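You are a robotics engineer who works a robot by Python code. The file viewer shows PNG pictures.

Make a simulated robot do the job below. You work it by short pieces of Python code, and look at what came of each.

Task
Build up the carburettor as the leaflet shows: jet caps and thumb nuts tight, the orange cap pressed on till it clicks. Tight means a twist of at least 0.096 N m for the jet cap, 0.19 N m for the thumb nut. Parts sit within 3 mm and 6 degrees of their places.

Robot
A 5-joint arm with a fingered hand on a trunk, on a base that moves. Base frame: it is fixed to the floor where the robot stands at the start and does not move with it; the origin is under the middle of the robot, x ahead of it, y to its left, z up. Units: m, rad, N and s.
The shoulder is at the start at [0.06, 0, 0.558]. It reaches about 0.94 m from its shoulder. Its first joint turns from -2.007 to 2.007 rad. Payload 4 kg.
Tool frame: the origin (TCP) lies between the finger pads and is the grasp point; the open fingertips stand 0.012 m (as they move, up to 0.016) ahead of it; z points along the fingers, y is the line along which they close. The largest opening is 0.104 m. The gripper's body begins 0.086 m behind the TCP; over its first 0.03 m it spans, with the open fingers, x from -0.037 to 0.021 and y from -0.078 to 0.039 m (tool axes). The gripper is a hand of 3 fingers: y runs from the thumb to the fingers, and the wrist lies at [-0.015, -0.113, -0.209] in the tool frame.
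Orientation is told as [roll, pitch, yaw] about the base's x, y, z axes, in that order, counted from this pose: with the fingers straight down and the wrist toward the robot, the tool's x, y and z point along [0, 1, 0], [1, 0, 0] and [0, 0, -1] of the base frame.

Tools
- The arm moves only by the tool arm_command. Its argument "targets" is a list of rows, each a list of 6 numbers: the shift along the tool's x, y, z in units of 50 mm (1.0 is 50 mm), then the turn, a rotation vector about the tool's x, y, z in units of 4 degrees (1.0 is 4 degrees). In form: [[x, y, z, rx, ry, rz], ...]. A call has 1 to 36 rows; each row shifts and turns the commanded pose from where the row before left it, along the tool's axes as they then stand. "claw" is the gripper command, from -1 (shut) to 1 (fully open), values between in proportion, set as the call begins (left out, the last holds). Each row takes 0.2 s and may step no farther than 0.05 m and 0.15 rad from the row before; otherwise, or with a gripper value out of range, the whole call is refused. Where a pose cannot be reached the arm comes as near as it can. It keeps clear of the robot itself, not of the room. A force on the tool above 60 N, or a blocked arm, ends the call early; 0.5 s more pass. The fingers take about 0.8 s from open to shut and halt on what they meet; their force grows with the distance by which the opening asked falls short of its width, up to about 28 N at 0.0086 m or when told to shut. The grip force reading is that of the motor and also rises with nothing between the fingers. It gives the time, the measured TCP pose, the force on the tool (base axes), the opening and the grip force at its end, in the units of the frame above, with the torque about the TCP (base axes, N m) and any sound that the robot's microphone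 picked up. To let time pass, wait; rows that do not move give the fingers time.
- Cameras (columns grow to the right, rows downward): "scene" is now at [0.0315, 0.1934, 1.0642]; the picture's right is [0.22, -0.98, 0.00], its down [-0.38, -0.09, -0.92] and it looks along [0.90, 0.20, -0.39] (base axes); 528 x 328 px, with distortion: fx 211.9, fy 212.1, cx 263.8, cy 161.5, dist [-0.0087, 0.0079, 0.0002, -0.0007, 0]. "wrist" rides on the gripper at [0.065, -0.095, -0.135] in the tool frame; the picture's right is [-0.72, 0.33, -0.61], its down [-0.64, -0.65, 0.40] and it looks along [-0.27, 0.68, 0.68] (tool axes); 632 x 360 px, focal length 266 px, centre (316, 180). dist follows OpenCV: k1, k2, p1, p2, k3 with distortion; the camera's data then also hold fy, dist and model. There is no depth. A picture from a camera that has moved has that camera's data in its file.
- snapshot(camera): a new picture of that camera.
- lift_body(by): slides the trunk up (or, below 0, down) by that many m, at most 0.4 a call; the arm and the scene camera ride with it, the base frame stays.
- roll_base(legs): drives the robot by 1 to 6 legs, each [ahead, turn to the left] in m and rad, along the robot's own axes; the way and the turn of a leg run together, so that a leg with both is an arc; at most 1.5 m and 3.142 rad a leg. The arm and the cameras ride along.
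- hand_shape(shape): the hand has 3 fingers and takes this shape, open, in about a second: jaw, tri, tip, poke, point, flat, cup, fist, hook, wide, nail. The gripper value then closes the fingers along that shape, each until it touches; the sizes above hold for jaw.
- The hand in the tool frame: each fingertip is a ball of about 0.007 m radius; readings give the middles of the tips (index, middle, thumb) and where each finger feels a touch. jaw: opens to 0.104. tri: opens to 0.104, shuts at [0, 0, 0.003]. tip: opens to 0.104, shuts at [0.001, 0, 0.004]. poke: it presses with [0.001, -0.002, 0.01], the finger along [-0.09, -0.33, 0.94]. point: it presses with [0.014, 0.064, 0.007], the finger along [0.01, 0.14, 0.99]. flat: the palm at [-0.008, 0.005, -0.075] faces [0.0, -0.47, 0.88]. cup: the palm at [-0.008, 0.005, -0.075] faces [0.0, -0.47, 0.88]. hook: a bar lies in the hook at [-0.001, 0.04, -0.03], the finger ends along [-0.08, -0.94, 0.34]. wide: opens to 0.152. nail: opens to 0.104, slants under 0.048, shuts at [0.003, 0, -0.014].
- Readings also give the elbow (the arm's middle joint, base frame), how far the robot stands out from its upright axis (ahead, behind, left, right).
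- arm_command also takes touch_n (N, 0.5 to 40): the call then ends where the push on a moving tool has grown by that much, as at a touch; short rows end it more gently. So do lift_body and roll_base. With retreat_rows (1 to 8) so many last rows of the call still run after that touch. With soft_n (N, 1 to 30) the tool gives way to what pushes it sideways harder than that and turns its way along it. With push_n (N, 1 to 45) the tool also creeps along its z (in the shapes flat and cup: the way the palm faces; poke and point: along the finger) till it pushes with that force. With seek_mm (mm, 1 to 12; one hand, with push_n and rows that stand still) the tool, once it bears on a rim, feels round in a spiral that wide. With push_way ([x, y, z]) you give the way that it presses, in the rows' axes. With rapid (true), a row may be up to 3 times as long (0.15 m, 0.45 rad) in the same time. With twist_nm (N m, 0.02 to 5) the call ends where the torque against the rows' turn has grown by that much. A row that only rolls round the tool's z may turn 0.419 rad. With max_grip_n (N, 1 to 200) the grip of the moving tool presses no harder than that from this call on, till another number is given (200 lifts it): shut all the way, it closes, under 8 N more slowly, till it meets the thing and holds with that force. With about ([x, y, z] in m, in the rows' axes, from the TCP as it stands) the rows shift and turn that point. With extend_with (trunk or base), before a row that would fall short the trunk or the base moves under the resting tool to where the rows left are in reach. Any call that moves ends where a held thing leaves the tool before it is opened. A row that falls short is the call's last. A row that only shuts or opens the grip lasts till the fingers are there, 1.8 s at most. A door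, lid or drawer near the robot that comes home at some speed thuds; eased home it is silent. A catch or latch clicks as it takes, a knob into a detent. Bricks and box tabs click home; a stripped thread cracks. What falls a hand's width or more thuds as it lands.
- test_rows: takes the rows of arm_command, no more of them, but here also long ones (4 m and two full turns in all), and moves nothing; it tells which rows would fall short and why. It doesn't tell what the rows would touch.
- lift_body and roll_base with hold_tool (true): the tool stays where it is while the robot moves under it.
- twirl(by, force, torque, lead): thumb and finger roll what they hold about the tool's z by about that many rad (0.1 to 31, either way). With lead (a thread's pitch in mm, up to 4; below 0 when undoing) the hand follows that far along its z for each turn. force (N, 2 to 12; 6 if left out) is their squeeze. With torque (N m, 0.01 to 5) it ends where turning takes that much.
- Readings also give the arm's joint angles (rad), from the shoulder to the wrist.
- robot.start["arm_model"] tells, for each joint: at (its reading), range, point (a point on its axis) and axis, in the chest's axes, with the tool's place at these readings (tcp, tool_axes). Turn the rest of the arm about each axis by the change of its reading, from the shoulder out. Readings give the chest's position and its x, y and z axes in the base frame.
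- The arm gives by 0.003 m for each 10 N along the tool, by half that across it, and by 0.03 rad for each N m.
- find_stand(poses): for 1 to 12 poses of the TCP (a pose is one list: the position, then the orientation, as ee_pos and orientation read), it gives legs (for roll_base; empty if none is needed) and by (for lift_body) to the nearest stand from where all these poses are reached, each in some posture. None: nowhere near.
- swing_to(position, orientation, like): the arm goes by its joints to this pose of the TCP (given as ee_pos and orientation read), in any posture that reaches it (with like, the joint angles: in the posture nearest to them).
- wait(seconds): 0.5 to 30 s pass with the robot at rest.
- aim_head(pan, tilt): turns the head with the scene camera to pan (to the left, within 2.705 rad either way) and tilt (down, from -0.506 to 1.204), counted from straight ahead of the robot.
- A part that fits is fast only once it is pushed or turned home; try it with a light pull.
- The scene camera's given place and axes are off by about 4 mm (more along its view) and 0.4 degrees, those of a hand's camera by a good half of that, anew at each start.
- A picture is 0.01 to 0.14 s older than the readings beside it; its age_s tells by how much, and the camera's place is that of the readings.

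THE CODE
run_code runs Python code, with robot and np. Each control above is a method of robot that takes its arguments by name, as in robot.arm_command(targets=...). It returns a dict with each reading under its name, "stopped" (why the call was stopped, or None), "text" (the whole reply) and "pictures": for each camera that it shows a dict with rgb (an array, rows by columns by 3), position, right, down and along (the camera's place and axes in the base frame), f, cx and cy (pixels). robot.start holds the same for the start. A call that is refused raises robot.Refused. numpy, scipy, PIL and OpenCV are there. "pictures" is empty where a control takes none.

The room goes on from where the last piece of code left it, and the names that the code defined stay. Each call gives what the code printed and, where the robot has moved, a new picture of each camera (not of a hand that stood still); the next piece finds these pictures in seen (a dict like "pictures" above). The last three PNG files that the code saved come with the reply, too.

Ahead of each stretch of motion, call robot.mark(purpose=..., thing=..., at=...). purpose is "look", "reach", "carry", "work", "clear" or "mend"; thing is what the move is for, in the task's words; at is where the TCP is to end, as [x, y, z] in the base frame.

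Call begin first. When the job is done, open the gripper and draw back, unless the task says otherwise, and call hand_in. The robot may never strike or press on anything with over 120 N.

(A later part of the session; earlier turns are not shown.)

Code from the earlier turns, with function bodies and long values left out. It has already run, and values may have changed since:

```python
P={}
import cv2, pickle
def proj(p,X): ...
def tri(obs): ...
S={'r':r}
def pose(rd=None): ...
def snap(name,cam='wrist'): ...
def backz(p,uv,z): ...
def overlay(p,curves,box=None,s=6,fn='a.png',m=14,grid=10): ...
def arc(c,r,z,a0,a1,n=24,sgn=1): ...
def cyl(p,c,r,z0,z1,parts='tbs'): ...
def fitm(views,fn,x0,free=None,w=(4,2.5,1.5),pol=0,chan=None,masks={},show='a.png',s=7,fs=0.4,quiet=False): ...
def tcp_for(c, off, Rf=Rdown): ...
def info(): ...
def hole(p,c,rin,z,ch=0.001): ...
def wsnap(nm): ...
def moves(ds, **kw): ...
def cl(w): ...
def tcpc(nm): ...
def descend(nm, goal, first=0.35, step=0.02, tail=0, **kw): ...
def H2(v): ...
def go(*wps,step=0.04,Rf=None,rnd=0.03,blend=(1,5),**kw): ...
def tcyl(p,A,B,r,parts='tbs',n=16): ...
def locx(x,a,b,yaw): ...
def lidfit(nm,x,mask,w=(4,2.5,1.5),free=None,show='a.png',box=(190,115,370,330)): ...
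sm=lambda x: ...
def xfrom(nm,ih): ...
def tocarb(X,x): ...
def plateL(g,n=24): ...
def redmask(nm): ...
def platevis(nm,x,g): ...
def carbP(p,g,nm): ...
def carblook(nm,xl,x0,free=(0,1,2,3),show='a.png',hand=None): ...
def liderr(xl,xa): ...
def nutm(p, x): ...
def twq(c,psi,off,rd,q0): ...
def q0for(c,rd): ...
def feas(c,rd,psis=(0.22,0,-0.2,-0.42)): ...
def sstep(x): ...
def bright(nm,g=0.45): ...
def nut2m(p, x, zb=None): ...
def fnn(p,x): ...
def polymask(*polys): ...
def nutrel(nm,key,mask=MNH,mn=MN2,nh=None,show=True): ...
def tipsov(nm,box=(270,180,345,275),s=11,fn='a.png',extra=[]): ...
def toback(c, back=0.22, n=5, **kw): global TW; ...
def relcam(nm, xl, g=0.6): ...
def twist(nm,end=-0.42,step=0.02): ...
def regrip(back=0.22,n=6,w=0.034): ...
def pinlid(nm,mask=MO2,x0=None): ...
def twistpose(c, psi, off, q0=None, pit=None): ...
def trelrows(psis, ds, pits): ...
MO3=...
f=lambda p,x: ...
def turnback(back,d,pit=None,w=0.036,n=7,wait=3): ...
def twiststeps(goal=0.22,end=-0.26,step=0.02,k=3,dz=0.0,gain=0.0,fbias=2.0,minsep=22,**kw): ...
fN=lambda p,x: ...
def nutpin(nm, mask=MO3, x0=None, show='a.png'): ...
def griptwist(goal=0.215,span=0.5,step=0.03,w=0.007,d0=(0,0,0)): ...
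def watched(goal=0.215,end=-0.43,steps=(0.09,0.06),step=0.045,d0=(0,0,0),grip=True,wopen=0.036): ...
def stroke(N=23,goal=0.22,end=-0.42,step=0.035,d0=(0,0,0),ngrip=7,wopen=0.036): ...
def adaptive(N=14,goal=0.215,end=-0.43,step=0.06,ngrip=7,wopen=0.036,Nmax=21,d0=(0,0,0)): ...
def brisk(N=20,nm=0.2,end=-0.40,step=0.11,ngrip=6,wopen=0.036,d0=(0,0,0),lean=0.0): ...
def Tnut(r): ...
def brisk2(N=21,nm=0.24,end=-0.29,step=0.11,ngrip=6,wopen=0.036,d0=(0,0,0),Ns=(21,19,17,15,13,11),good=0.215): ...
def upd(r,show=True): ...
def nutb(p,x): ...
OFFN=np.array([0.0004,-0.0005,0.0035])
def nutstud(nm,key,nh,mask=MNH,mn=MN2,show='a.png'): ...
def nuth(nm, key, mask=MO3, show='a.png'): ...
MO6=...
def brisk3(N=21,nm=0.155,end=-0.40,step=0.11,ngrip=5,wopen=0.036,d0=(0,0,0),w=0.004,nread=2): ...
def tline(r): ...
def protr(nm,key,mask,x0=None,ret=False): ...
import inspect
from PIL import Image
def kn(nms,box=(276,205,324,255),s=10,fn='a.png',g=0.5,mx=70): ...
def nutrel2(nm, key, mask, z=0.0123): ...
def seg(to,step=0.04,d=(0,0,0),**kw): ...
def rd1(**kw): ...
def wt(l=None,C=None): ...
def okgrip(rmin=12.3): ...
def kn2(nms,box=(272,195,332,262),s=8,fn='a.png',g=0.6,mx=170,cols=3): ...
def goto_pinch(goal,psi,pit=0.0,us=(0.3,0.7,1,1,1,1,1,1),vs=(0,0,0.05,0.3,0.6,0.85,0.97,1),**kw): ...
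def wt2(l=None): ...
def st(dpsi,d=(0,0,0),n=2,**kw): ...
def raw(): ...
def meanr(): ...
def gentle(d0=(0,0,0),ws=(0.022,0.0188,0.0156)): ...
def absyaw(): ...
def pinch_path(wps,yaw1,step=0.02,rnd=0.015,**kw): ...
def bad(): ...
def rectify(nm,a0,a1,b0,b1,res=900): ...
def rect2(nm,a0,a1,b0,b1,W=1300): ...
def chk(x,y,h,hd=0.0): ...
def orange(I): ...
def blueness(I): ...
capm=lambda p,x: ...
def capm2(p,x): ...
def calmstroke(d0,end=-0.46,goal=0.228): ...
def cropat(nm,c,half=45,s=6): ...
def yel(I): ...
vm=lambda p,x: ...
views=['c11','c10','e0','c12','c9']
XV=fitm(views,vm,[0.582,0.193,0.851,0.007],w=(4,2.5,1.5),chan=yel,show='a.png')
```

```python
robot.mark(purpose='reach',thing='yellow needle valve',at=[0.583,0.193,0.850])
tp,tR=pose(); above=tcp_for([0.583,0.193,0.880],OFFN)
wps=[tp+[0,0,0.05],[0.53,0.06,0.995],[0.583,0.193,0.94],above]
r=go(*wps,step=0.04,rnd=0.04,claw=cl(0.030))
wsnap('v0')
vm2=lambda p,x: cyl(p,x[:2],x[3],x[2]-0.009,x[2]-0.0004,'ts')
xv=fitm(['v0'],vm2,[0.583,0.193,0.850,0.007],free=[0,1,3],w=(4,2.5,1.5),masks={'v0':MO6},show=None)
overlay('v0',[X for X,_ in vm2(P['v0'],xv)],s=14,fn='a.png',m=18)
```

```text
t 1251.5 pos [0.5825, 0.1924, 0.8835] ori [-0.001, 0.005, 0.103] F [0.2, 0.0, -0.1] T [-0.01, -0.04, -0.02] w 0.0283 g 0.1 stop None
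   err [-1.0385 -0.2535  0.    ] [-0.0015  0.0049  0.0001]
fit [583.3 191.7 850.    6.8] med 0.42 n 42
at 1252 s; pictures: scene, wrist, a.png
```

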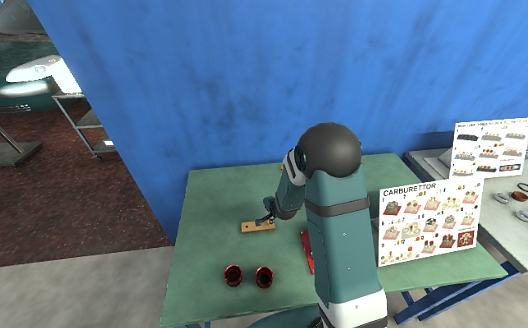

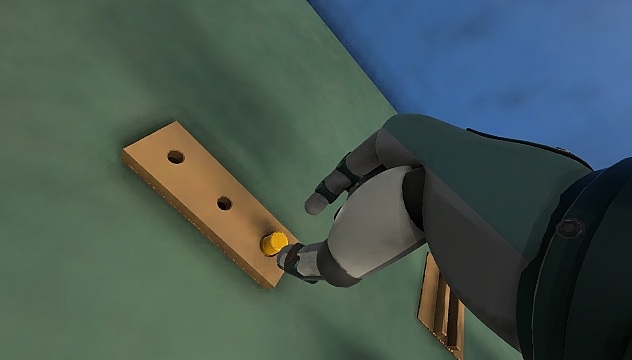

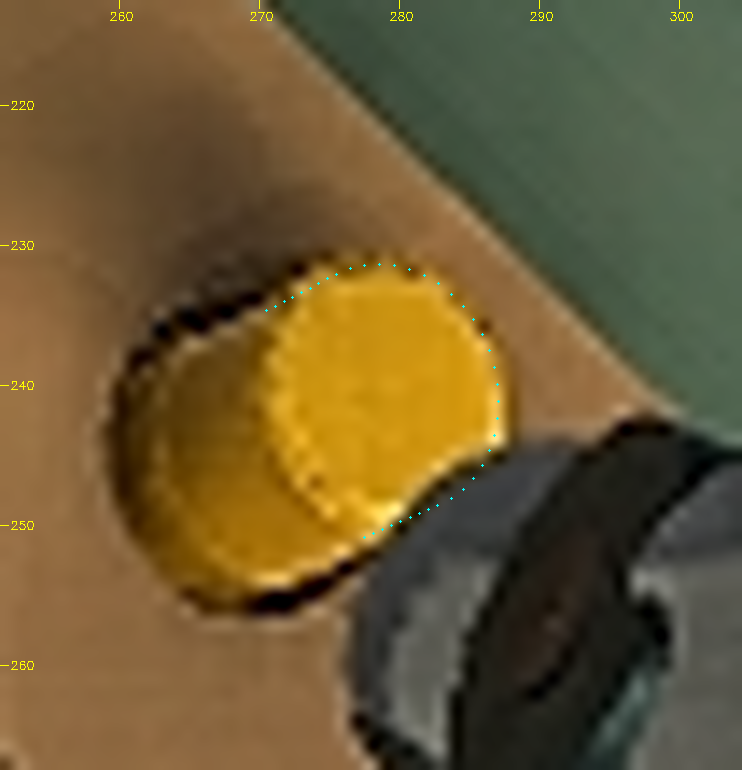

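```python
for z in (0.834,0.836,0.838,0.840): print(z,proj(P['v0'],np.array([[xv[0],xv[1],z]]))[0])
hm=lambda p,x: [arc(x[:2],x[3],x[2],0,2*np.pi,32)]
for uv in ([176,157],[224,203]):
    c=backz(P['v0'],np.array(uv,float),0.838)[0]
    vs=['v0']+[v for v in ('c11','c10','c12','c9','nA1','nB3') if v in P and (lambda u: 15<u[0]<610 and 15<u[1]<345)(proj(P[v],c[None])[0])]
    try: print(vs,fitm(vs,hm,[c[0],c[1],0.838,0.0058],w=(4,2.5,1.5),show=None))
    except Exception as e: print(e)
```

```text
0.834 [269.3976 244.96  ]
0.836 [270.6413 244.369 ]
0.838 [271.9012 243.7704]
0.84 [273.1775 243.1639]
fit [582.5 288.1 837.8   5.4] med 0.1 n 100
['v0', 'nA1', 'nB3'] [0.5825 0.2881 0.8378 0.0054]
fit [581.  240.8 838.4   5.1] med 0.22 n 146
['v0', 'c10', 'c12', 'c9', 'nA1', 'nB3'] [0.581  0.2408 0.8384 0.0051]
at 1252 s; pictures: none, as the robot has not moved
```

```python
goal=tcp_for([xv[0],xv[1],0.8458],OFFN); print(goal)
r=descend('v0',goal,touch_n=2.5,claw=cl(0.026))
wsnap('v1'); tp,tR=pose()
MV1=MO3
xv1=fitm(['v1'],vm2,xv,free=[0,1],w=(3,2,1.2),masks={'v1':MV1},show=None); print('pinch-top',(tcpc('v1')+tR@OFFN-xv1[:3])*1000)
overlay('v1',[X for X,_ in vm2(P['v1'],xv1)],s=14,fn='a.png',m=22)
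```

```text
[0.5838 0.1913 0.8493]
t 1253.4 pos [0.5831, 0.1917, 0.8492] ori [-0.002, 0.0, 0.101] F [-0.2, 0.6, 0.2] T [-0.01, -0.04, -0.01] w 0.0264 g 0.1 stop None
fit [583.7 189.7 850.    6.8] med 0.26 n 35
pinch-top [-0.3833  2.4234 -4.0362]
at 1253 s; pictures: scene, wrist, a.png
```

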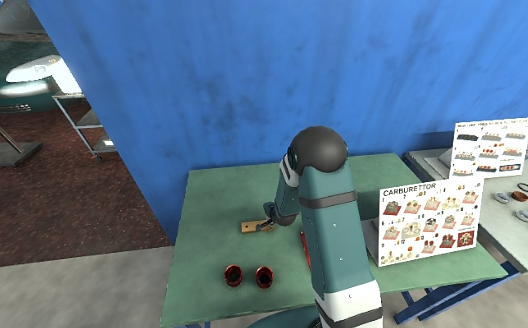

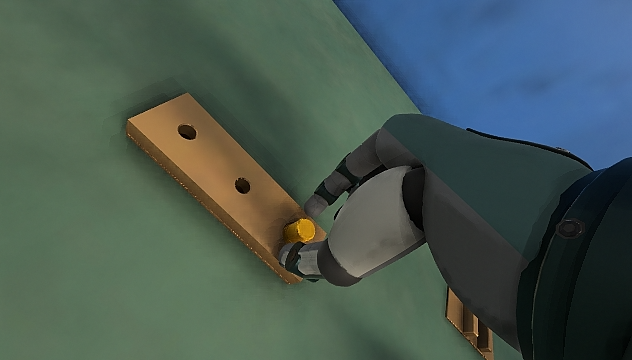

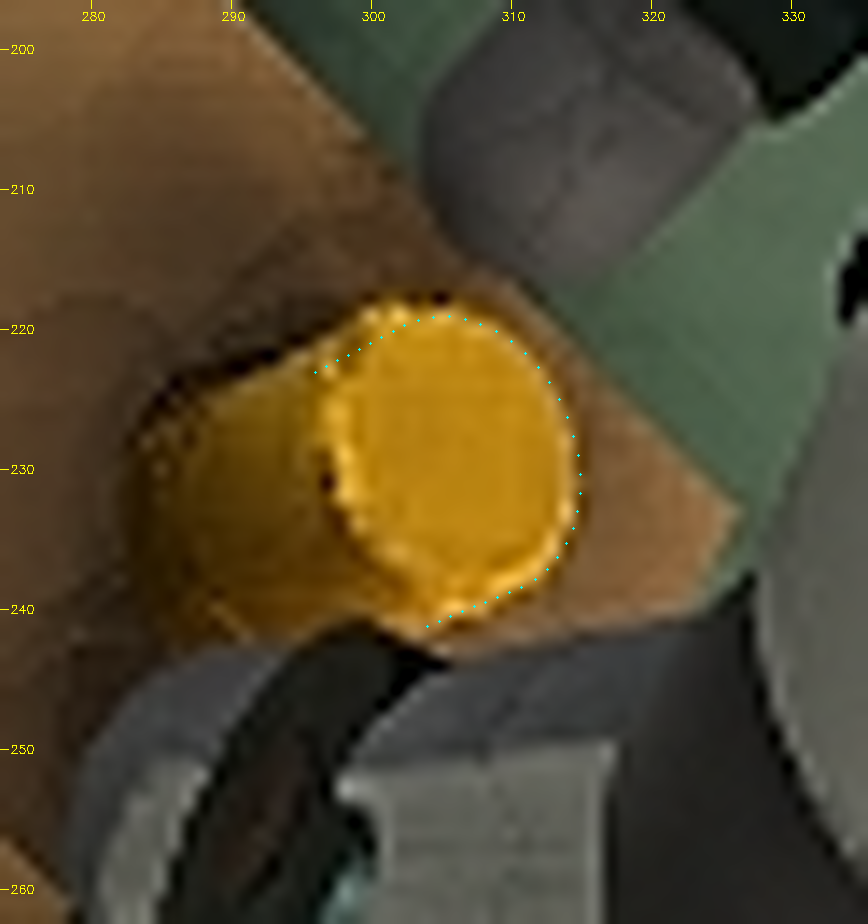

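```python
def hol2(p,x): return [arc(np.array([0.5825,0.2881])+x[:2],0.0053,0.838+x[2],0,2*np.pi,32),arc(np.array([0.5815,0.2405])+x[:2],0.0053,0.838+x[2],0,2*np.pi,32)]
o0=fitm(['v0'],hol2,[0,0,0],w=(3,2,1.2),show=None); o1=fitm(['v1'],hol2,[0,0,0],w=(3,2,1.2),show=None)
for nm,o_ in (('v0',o0),('v1',o1)):
    q=dict(P[nm]); q['position']=P[nm]['position']-o_; P[nm+'r']=q
top=lambda p,x: [arc(x[:2],x[3],x[2],0,2*np.pi,40)]
xr_=fitm(['v0r','v1r'],vm2,[0.583,0.192,0.851,0.0068],w=(3,2,1.2),masks={'v0r':MO6,'v1r':MO3},show='a.png',s=12)
print('pinch-top',(tcpc('v1')-o1+tR@OFFN-xr_[:3])*1000)
```

```text
fit [-8.  -1.6 13.1] med 0.12 n 67
fit [ 1.9 -2.8 -3.3] med 0.02 n 67
fit [575.2 196.4 861.3   7.1] med 0.14 n 55
pinch-top [  6.1853  -1.5104 -12.0357]
at 1253 s; pictures: a.png
```

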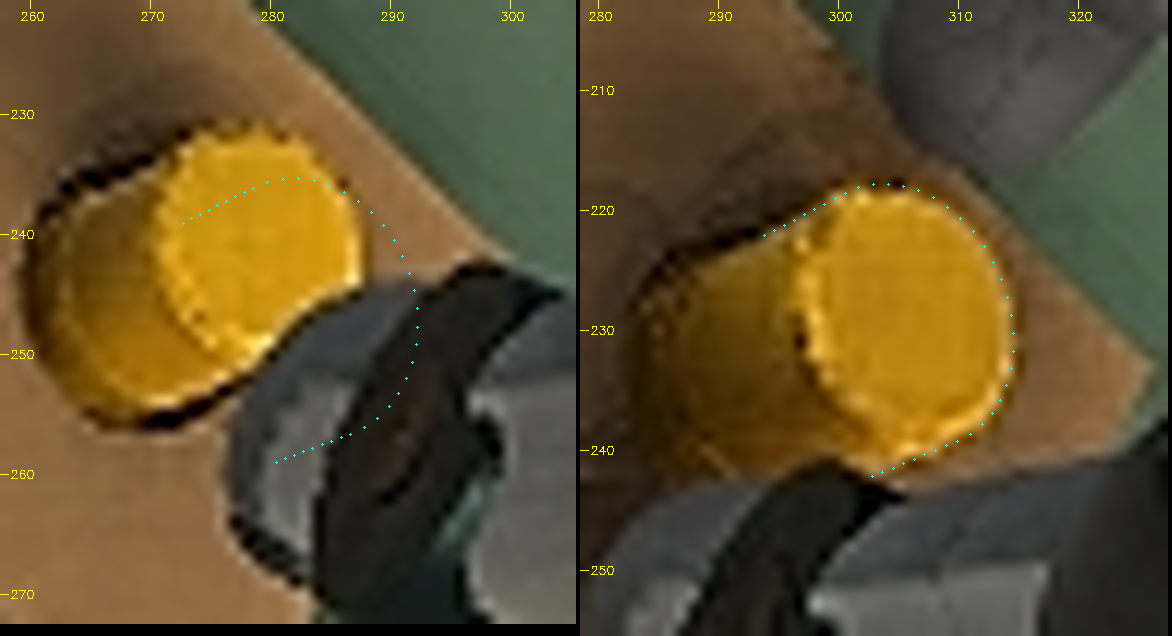

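```python
o0=fitm(['v0'],hol2,[0,0,0],free=[0,1],w=(3,2,1.2),show=None); o1=fitm(['v1'],hol2,[0,0,0],free=[0,1],w=(3,2,1.2),show=None)
# centres of the top face read by eye
uvt={'v0':np.array([278.7,241.0]),'v1':np.array([305.7,229.4])}; uvh={'v0':np.array([268.6,245.0]),'v1':np.array([293.3,233.8])}
for nm in ('v0','v1'):
    h=backz(P[nm],uvh[nm],0.838)[0]; print(nm,'hole',h,[ (z,((backz(P[nm],uvt[nm],z)[0]-h)[:2]*1000).round(1).tolist()) for z in (0.850,0.852,0.854,0.856)])
for z in (0.850,0.852,0.854): print(z,backz(P['v0'],uvt['v0'],z)[0]-o0,backz(P['v1'],uvt['v1'],z)[0]-o1, ((tcpc('v1')+tR@OFFN-backz(P['v1'],uvt['v1'],z)[0])*1000).round(1))
```

```text
fit [-0.3 -0.2  0. ] med 0.08 n 66
fit [-0.4 -2.   0. ] med 0.17 n 66
v0 hole [0.5806 0.1933 0.838 ] [(0.85, [1.4, -1.3]), (0.852, [0.2, -0.7]), (0.854, [-1.0, -0.1]), (0.856, [-2.2, 0.5])]
v1 hole [0.5813 0.192  0.838 ] [(0.85, [1.1, -1.6]), (0.852, [-0.4, -0.8]), (0.854, [-1.9, 0.0]), (0.856, [-3.4, 0.8])]
0.85 [0.5824 0.1922 0.85  ] [0.5828 0.1925 0.85  ] [ 1.   1.7 -4. ]
0.852 [0.5812 0.1928 0.852 ] [0.5813 0.1932 0.852 ] [ 2.5  0.9 -6. ]
0.854 [0.58   0.1934 0.854 ] [0.5798 0.194  0.854 ] [ 3.9  0.1 -8. ]
at 1253 s; pictures: none, as the robot has not moved
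```

```python
r=moves([[-0.0005,-0.0014,0.0002]]+[[0,0,0]]*7,claw=cl(0.004),max_grip_n=5); info()
wsnap('v2'); tp,tR=pose(); kn2(['v1','v2'],box=(275,195,335,262),s=8,cols=2,g=0.9,mx=230)
```

```text
t 1255.2 pos [0.5831, 0.1897, 0.8502] ori [0.002, 0.003, 0.094] F [0.2, -0.4, -0.7] T [0.03, 0.0, -0.02] w 0.0103 g 5.3 stop None
mean force: [0.14, -0.08, 0.32]
shape: tip
fingertips: [[0.0021, 0.0108, 0.0042], [-0.0084, -0.0043, -0.0546], [-0.0002, -0.0146, 0.0022]]
touch: [[0.0019, 0.0052, 0.0036], -, [0.0014, -0.0085, 0.0033]]
stops so far: 3, the hardest at 85 N
at 1255 s; pictures: scene, wrist, a.png
```

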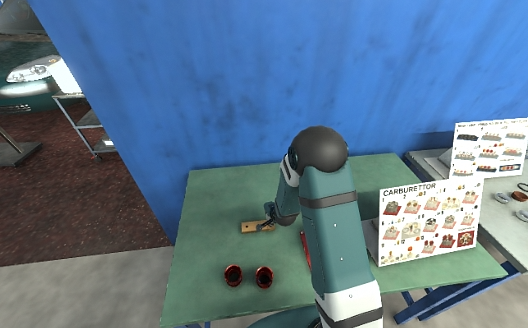

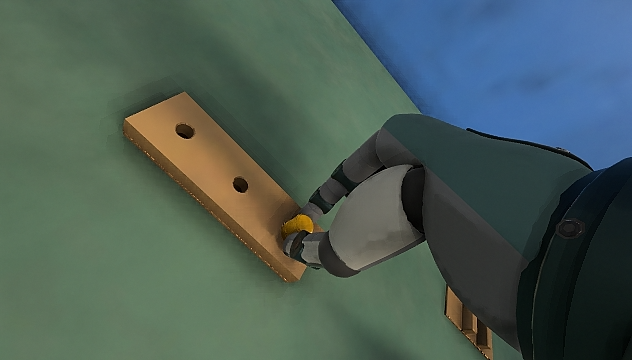

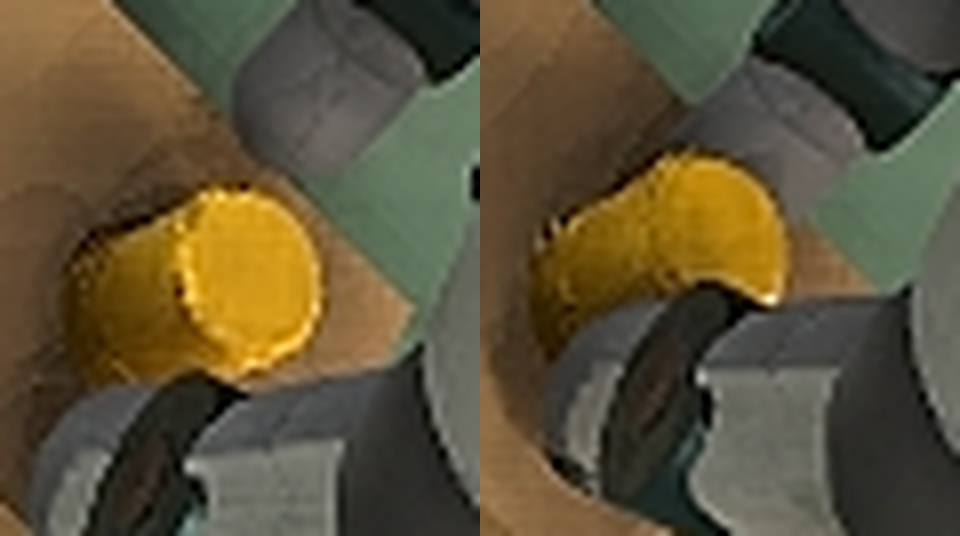

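```python
robot.mark(purpose='carry',thing='yellow needle valve to the boss of the lid',at=[0.489,-0.028,0.962])
tp,tR=pose(); VH=np.array([0.0015,-0.0017,0.0035])
print(feas([0.489,-0.028,0.988],S['r'],(0,)),feas([0.489,-0.028,0.955],S['r'],(0,)))
goal=tcp_for([0.489,-0.0283,0.987],VH)
r=moves([[0,0,z] for z in (0.002,0.005,0.008,0.012)],touch_n=None) if False else None
r=go(tp+[0,0,0.075],[0.56,0.12,0.995],[0.495,-0.005,1.005],goal,step=0.03,rnd=0.04); info()
wsnap('v3'); kn2(['v3'],box=(235,180,345,290),s=9,cols=1,g=0.9,mx=230)
```

```text
[(0, [0.46, 0.06, 2.52, -0.08, -0.0], np.float64(0.0), np.float64(0.09))] [(0, [0.46, 0.17, 2.53, -0.21, -0.0], np.float64(0.0), np.float64(0.092))]
t 1258.3 pos [0.4915, -0.0291, 0.9885] ori [0.001, -0.005, -0.46] F [0.2, -0.5, -0.3] T [0.02, -0.01, 0.0] w 0.0112 g 4.4 stop None
   err [ 1.6446  1.2996 -2.    ] [-0.0013 -0.0049  0.0009]
shape: tip
fingertips: [[0.0021, 0.0108, 0.0042], [-0.0078, -0.004, -0.0555], [-0.0002, -0.0146, 0.0022]]
touch: [[0.0016, 0.0054, 0.0049], -, [0.0008, -0.0084, 0.003]]
stops so far: 3, the hardest at 85 N
at 1258 s; pictures: scene, wrist, a.png
```

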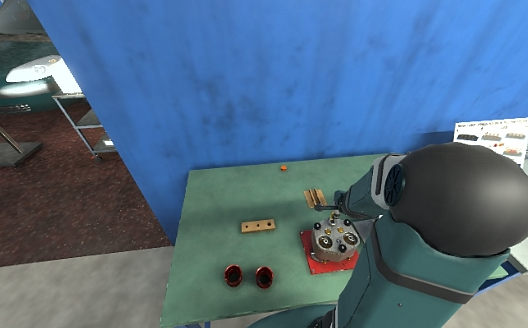

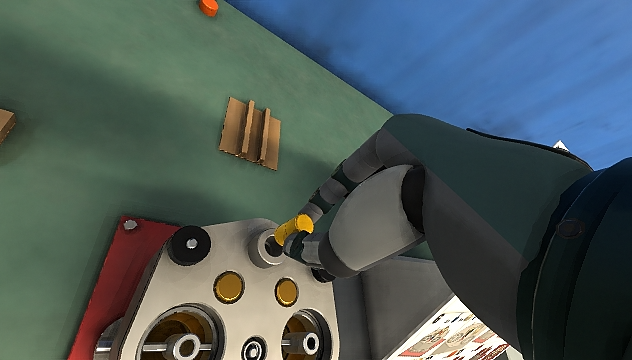

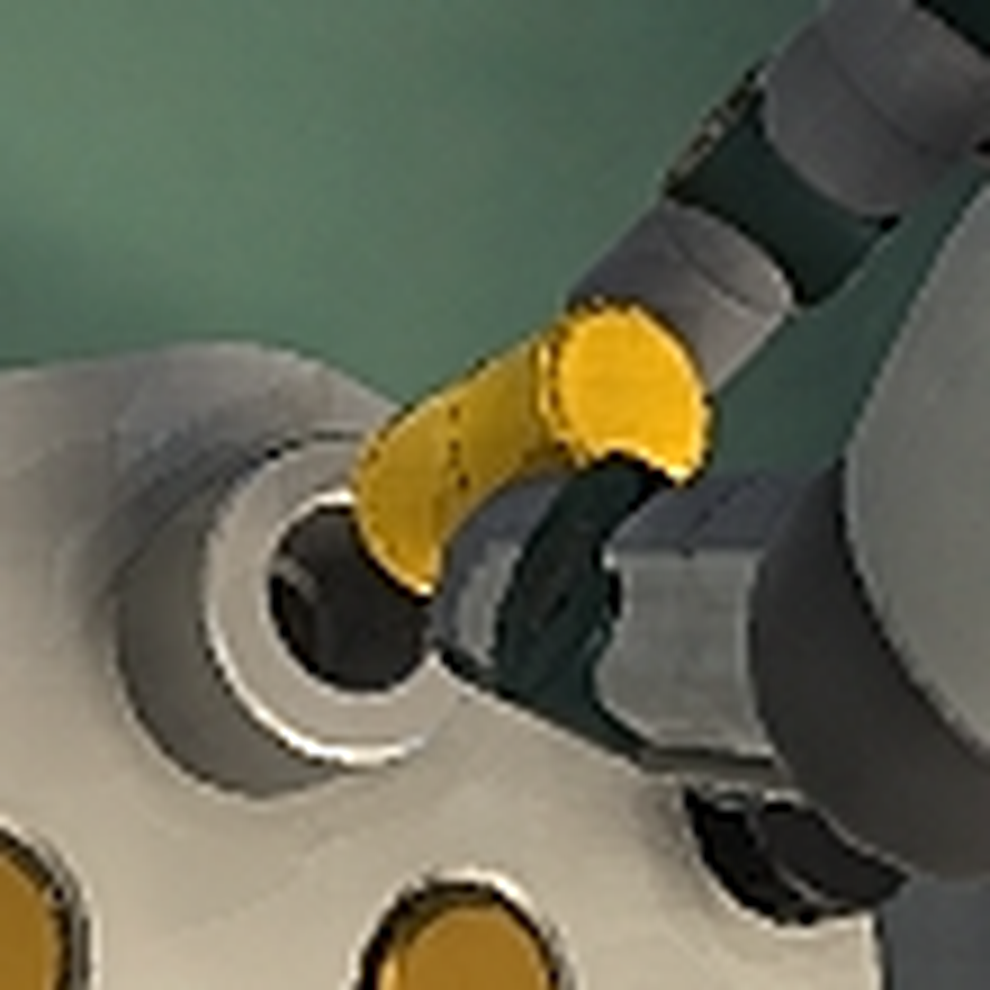

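```python
MVH=polymask([(283,248),(284,238),(289,232),(298,230),(302,229),(310,233),(330,228),(400,110),(632,160),(632,360),(440,360),(320,266),(295,258)])
print(MVH.dtype,MVH[240,300],MVH[100,100],MO3[260,320],MO3[100,100])
def valvelook(nm,L=0.0295,r=0.0070,show='a.png',x0=None,free=(0,1,2,3)):
    tp,tR=pose(P[nm]['rd']); t0=tcpc(nm)
    x6=lidfit(nm,np.r_[0.4245,-0.028,0.9305,-0.0017,0,0],MVH,free=[0,1,2,3],show=None)
    bc=locx(x6,0.065,0,x6[3]*10)
    bm=lambda p,x: [arc(x[:2],0.0078,x[2],0,2*np.pi,28)]+cyl(p,x[:2],0.0137,x[2]-0.017,x[2]-0.0005,'ts')
    vmask=MVH.copy()
    def ends(x):
        A=t0+tR@np.array([x[0],x[1],x[4]]); B=t0+tR@np.array([x[2],x[3],x[4]+x[5]]); return A,B
    f=lambda p,x: tcyl(p,*ends(x),r)
    x=fitm([nm],f,x0 if x0 is not None else [0.0012,-0.0017,0.0012,-0.0017,-0.0012,L],free=list(free),w=(3,2,1.2),masks={nm:MVH},show=None)
    A,B=ends(x); print('lid z',x6[2],'boss',bc,'top-boss',((A[:2]-bc)*1000).round(1),'bottom-boss',((B[:2]-bc)*1000).round(1),'bottom over boss top',round((B[2]-x6[2]-0.019)*1000,1))
    if show: overlay(nm,[X for X,_ in f(P[nm],x)+bm(P[nm],np.r_[bc,x6[2]+0.019])],s=14,fn=show,m=8)
    return x,A,B,bc,x6
xh,A,B,bc,x6=valvelook('v3')
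```

```text
bool True False True False
fit [423.6 -28.5 930.3  -1.8   0.    0. ] med 0.25 n 227
yaw,roll,pitch [-1.05  0.    0.  ]
fit [ 1.6  0.9  1.2  1.2 -1.2 29.5] med 0.17 n 38
lid z 0.9302919326277242 boss [ 0.4885 -0.0296] top-boss [4.1 1.2] bottom-boss [4.4 0.6] bottom over boss top 10.7
at 1258 s; pictures: a.png
```

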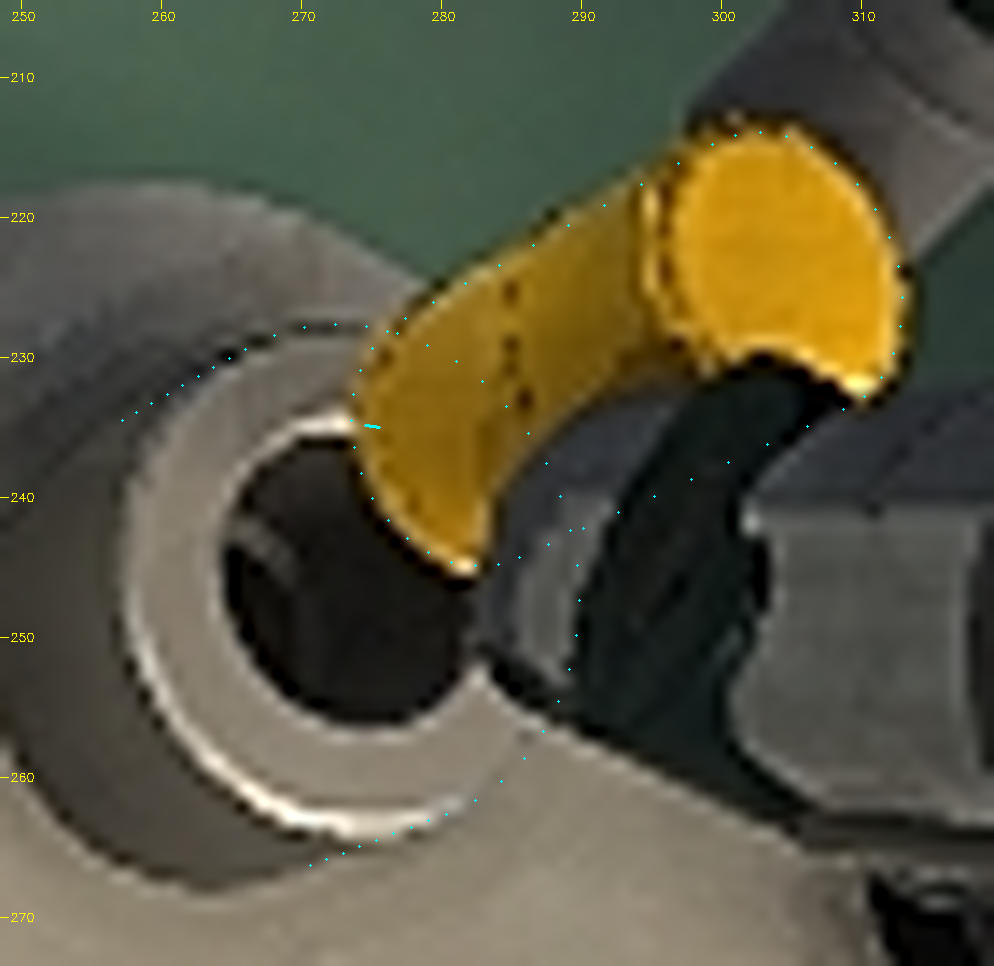

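```python
r=descend('v3',tcpc('v3')+[-0.0036,-0.0019,-0.0098],first=0.6,step=0.006,touch_n=2.5)
wsnap('v4'); xh,A,B,bc,x6=valvelook('v4',x0=[0.0024,-0.0003,0.002,0,-0.0029,0.0295]); print(S['r'].get('touch'))
```

```text
t 1259.3 pos [0.4869, -0.0316, 0.9786] ori [0.002, -0.002, -0.469] F [0.7, 0.2, 0.1] T [0.0, 0.0, 0.01] w 0.0112 g 4.6 stop None
fit [424.6 -27.4 930.5  -1.7   0.    0. ] med 0.24 n 229
yaw,roll,pitch [-0.99  0.    0.  ]
fit [ 2.1 -0.3  1.8  0.7 -2.9 29.5] med 0.16 n 37
lid z 0.9304792305631017 boss [ 0.4896 -0.0285] top-boss [-2.2 -1.1] bottom-boss [-1.3 -1.8] bottom over boss top 2.5
[[0.0012, 0.0066, 0.0038], None, [0.0012, -0.008, 0.0029]]
at 1259 s; pictures: scene, wrist, a.png
```

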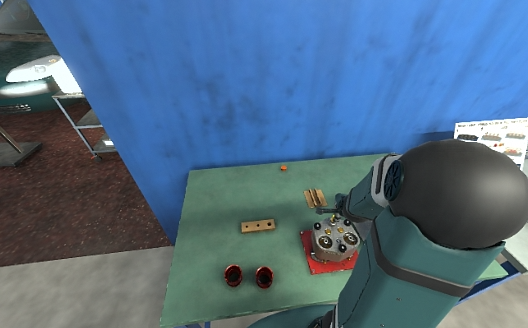

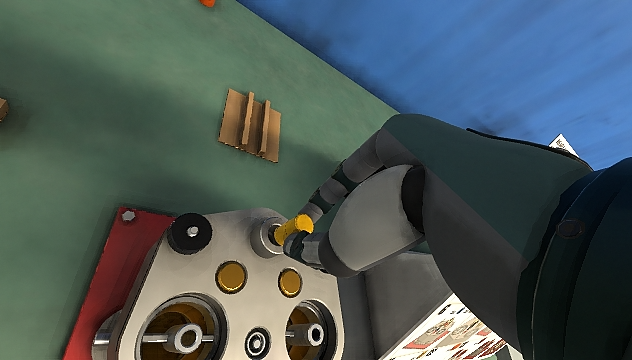

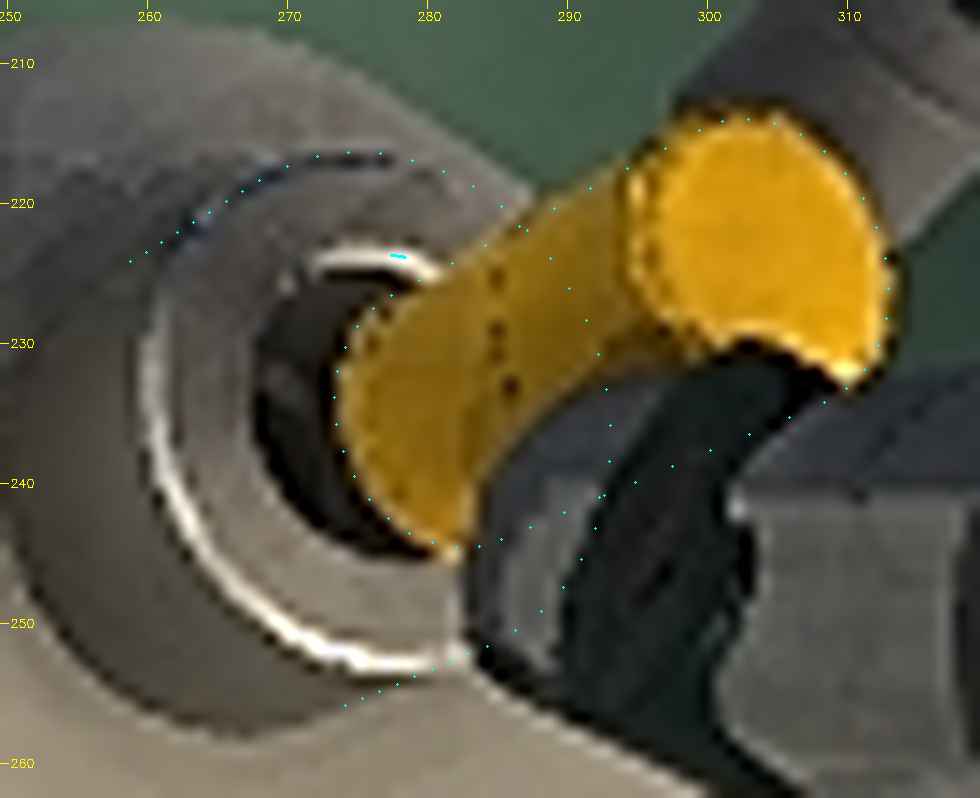

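```python
r=moves([[0.0008,0.0010,0],[0.0005,0.0006,-0.0005]]+[[0,0,-0.0012]]*5+[[0,0,-0.002]]*6,touch_n=2.5,soft_n=1); info()
wsnap('v5'); xh,A,B,bc,x6=valvelook('v5',x0=xh)
```

```text
EXTRA {'stopped in row 11': "the force on the tool changed by as much as was asked; the commanded pose now lies on the row's line, as far along as the tool got"}
t 1261.9 pos [0.4885, -0.0316, 0.9683] ori [0.003, -0.004, -0.467] F [-0.2, -0.4, -0.5] T [0.01, 0.0, 0.01] w 0.0061 g 3.5 stop stopped in row 11: the force on the tool changed by as much as was asked; the commanded pose now lies on the row's line, as far along as the tool got
shape: tip
fingertips: [[0.0007, 0.005, 0.0034], [-0.0084, -0.003, -0.0546], [0.0015, -0.0106, 0.0013]]
stops so far: 3, the hardest at 85 N
stopped in row 11: the force on the tool changed by as much as was asked; the commanded pose now lies on the row's line, as far along as the tool got
fit [424.4 -27.9 929.8  -1.8   0.    0. ] med 0.21 n 206
yaw,roll,pitch [-1.04  0.    0.  ]
fit [ 2.7  2.   1.2  1.4 -2.9 29.5] med 0.08 n 25
lid z 0.9297954419184364 boss [ 0.4894 -0.0291] top-boss [ 1.7 -0.9] bottom-boss [ 0.6 -2. ] bottom over boss top -6.4
at 1262 s; pictures: scene, wrist, a.png
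```

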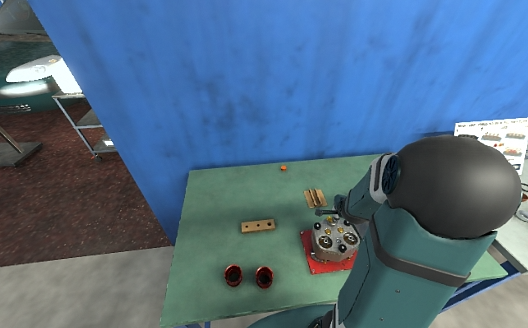

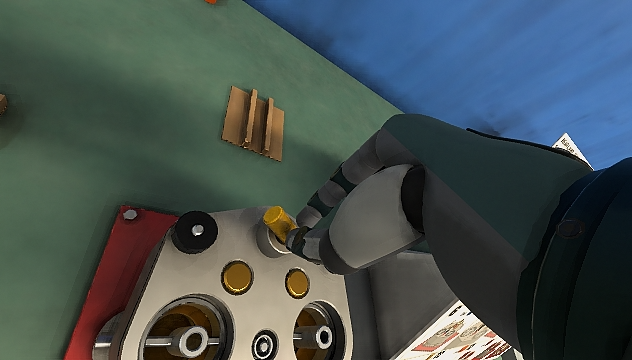

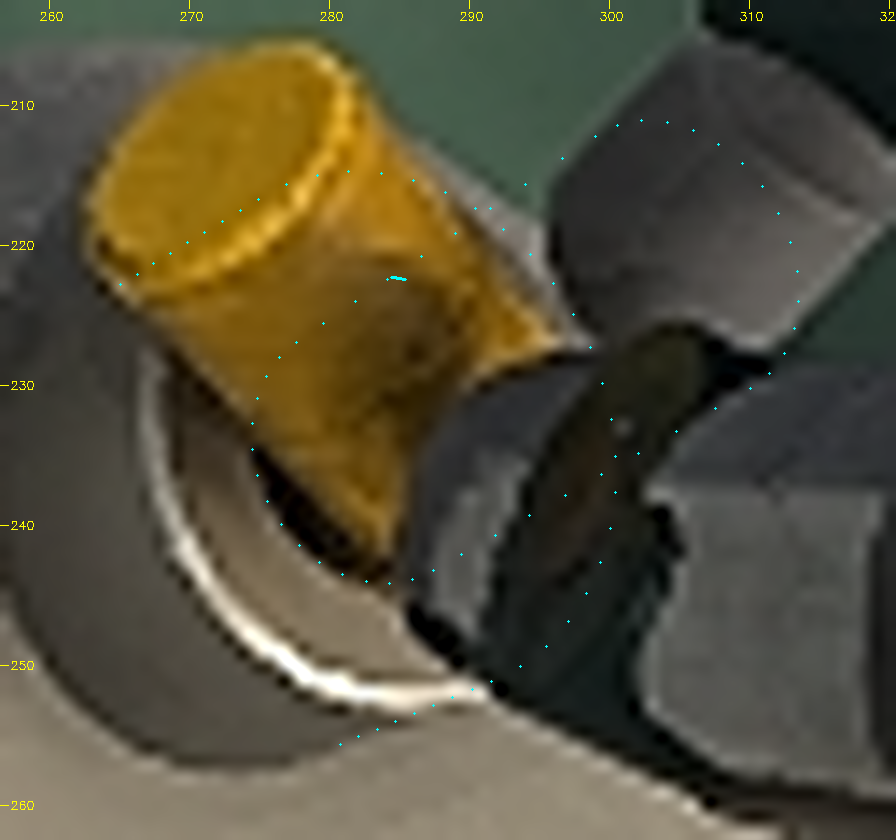

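```python
wsnap('v6'); snap('v6s','scene')
kn2(['v5','v6'],box=(245,190,335,275),s=6,cols=2,g=0.9,mx=230,fn='b.png')
tp,tR=pose(); t0=tcpc('v6'); r_=0.0070
MV6=polymask([(285,246),(285,236),(289,229),(297,226),(296,215),(310,200),(330,180),(400,110),(632,160),(632,360),(440,360),(320,266),(295,256)])
def vends(x):
    a=np.array([np.sin(x[3]*10)*np.cos(x[4]*10),np.sin(x[3]*10)*np.sin(x[4]*10),np.cos(x[3]*10)]); A=np.array(x[:3]); return A,A-0.0295*a,a
def fv(p,x):
    A,B,a=vends(x); u=np.cross(a,[0,0,1.]); u/=np.linalg.norm(u); v=np.cross(a,u); t=np.linspace(0,2*np.pi,36,endpoint=False)
    n=np.cos(t)[:,None]*u+np.sin(t)[:,None]*v
    return tcyl(p,A,B,r_,'ts')+[(A+(r_-0.0003)*n,A+(r_+0.001)*n)]
for z in (0.958,0.964,0.970):
    A0=backz(P['v6'],np.array([272.3,214.7]),z)[0]
    best=None
    for th in (0.6,0.9,1.2):
        x=fitm(['v6'],fv,[*A0,th/10,1.4/10],free=[0,1,3,4],w=(3,2,1.2),masks={'v6':MV6},show=None,quiet=True)
        A,B,a=vends(x); print(z,th,'top-boss',((A-np.r_[bc,0.949])*1000).round(1),'foot',((B-np.r_[bc,0.949])*1000).round(1),'tilt',np.degrees(x[3]*10).round(0),'az',np.degrees(x[4]*10).round(0))
overlay('v6',[X for X,_ in fv(P['v6'],x)],s=14,fn='a.png',m=14)
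```

```text
0.958 0.6 top-boss [ 8.2 15.   9. ] foot [ -1.6  -3.1 -12.2] tilt 44.0 az 62.0
0.958 0.9 top-boss [ 8.  15.9  9. ] foot [-0.1 -8.3 -5.8] tilt 60.0 az 72.0
0.958 1.2 top-boss [ 7.7 16.1  9. ] foot [ 1.3 -9.3 -4.5] tilt 63.0 az 76.0
0.964 0.6 top-boss [ 4.2 17.7 15. ] foot [ 2.4  1.7 -9.8] tilt 33.0 az 84.0
0.964 0.9 top-boss [ 5.1 19.3 15. ] foot [-3.5 -5.3  1.1] tilt 62.0 az 71.0
0.964 1.2 top-boss [ 4.9 19.4 15. ] foot [-3.3 -5.4  1.4] tilt 63.0 az 72.0
0.97 0.6 top-boss [ 1.5 21.1 21. ] foot [-3.2  3.4 -2.1] tilt 39.0 az 75.0
0.97 0.9 top-boss [ 1.9 22.8 21. ] foot [-6.7 -2.6  8.8] tilt 66.0 az 71.0
0.97 1.2 top-boss [ 1.9 22.9 21. ] foot [-6.7 -2.7  9. ] tilt 66.0 az 71.0
at 1262 s; pictures: b.png, a.png
```

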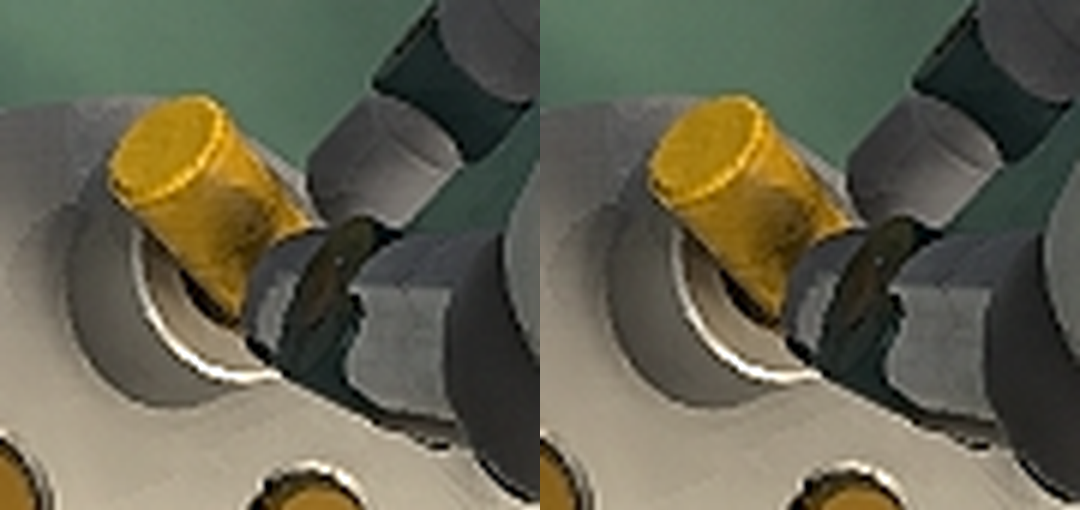

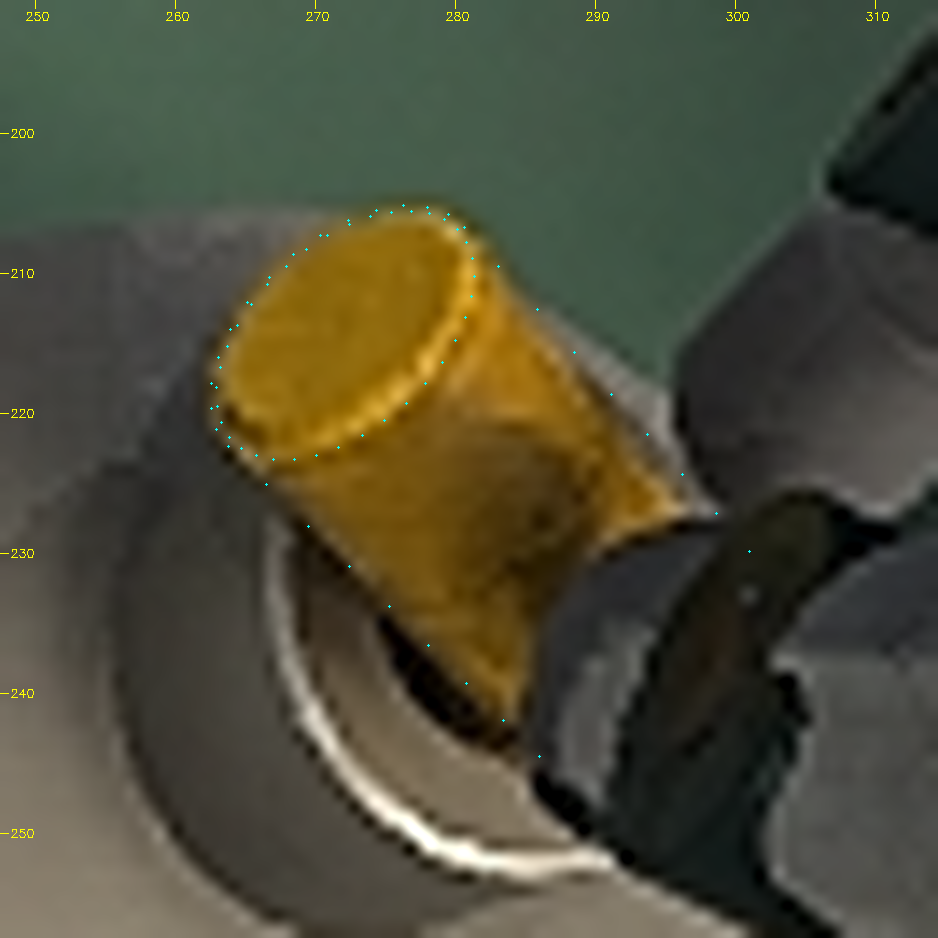

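```python
RV,RH,LV_=6.9,7.8,29.5
def deepest(th):
    # lowest pose of the tilted valve in the hole (mm, s along the lean, z up from the boss's top), foot centre
    a=np.array([np.sin(th),0,np.cos(th)]); e=np.array([np.cos(th),0,-np.sin(th)]); t=np.linspace(0,2*np.pi,72,endpoint=False)
    ring=RV*(np.cos(t)[:,None]*e+np.sin(t)[:,None]*np.array([0,1,0])); X=(ring[None]+np.linspace(0,LV_,150)[:,None,None]*a).reshape(-1,3)
    best=None
    for s in np.arange(-12,4,0.1):
        rr=np.hypot(X[:,0]+s,X[:,1]); m=(rr>RH)&(rr<13.7)
        z=-X[m,2].min() if m.any() else -18
        z=max(z,-18)
        if best is None or z<best[1]: best=(s,z)
    return best
for thd in (66,62,55,45,35,28,20,12,6):
    th=np.radians(thd); s,z=deepest(th); print(thd,round(s,1),round(z,1),'com s',round(s+14.75*np.sin(th),1),'top',round(s+29.5*np.sin(th),1),round(z+29.5*np.cos(th),1),'pinch',round(s+24*np.sin(th),1),round(z+24*np.cos(th),1))
ZBT=x6[2]+0.019; print(ZBT)
A0=backz(P['v6'],np.array([272.3,214.7]),ZBT+0.015)[0]
xV=fitm(['v6'],fv,[*A0,0.108,0.125],free=[0,1,3,4],w=(3,2,1.2),masks={'v6':MV6},show=None); A,B,a=vends(xV)
print('top',(A-np.r_[bc,ZBT])*1000,'foot',(B-np.r_[bc,ZBT])*1000,np.degrees(xV[3:]*10))
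for l in (0,0.005,0.01,0.015,0.024): print(l,(tR.T@(B+l*a-t0)*1000).round(1))
print(S['r']['fingertips'])
```

```text
66 -5.2 1.7 com s 8.3 top 21.7 13.7 pinch 16.7 11.5
62 -4.8 1.1 com s 8.2 top 21.2 14.9 pinch 16.4 12.3
55 -4.0 0.1 com s 8.1 top 20.2 17.0 pinch 15.7 13.9
45 -2.9 -1.0 com s 7.5 top 18.0 19.9 pinch 14.1 16.0
35 -2.1 -2.2 com s 6.4 top 14.8 22.0 pinch 11.7 17.5
28 -1.7 -3.2 com s 5.2 top 12.1 22.8 pinch 9.6 18.0
20 -1.3 -4.9 com s 3.7 top 8.8 22.8 pinch 6.9 17.7
12 -1.0 -8.2 com s 2.1 top 5.1 20.6 pinch 4.0 15.2
6 -0.9 -16.8 com s 0.6 top 2.2 12.5 pinch 1.6 7.1
0.9487954419184365
fit [494.5  -9.8 963.8 108.2 124.3] med 0.17 n 64
top [ 5.0661 19.241  15.    ] foot [-3.3159 -5.4199  1.1497] [61.998  71.2275]
0 [-3.6 -0.5 19. ]
0.005 [ 0.7 -1.1 16.7]
0.01 [ 5.1 -1.7 14.4]
0.015 [ 9.5 -2.4 12. ]
0.024 [17.4 -3.4  7.8]
[[0.0007, 0.005, 0.0034], [-0.0084, -0.003, -0.0546], [0.0015, -0.0106, 0.0013]]
at 1262 s; pictures: none, as the robot has not moved
```

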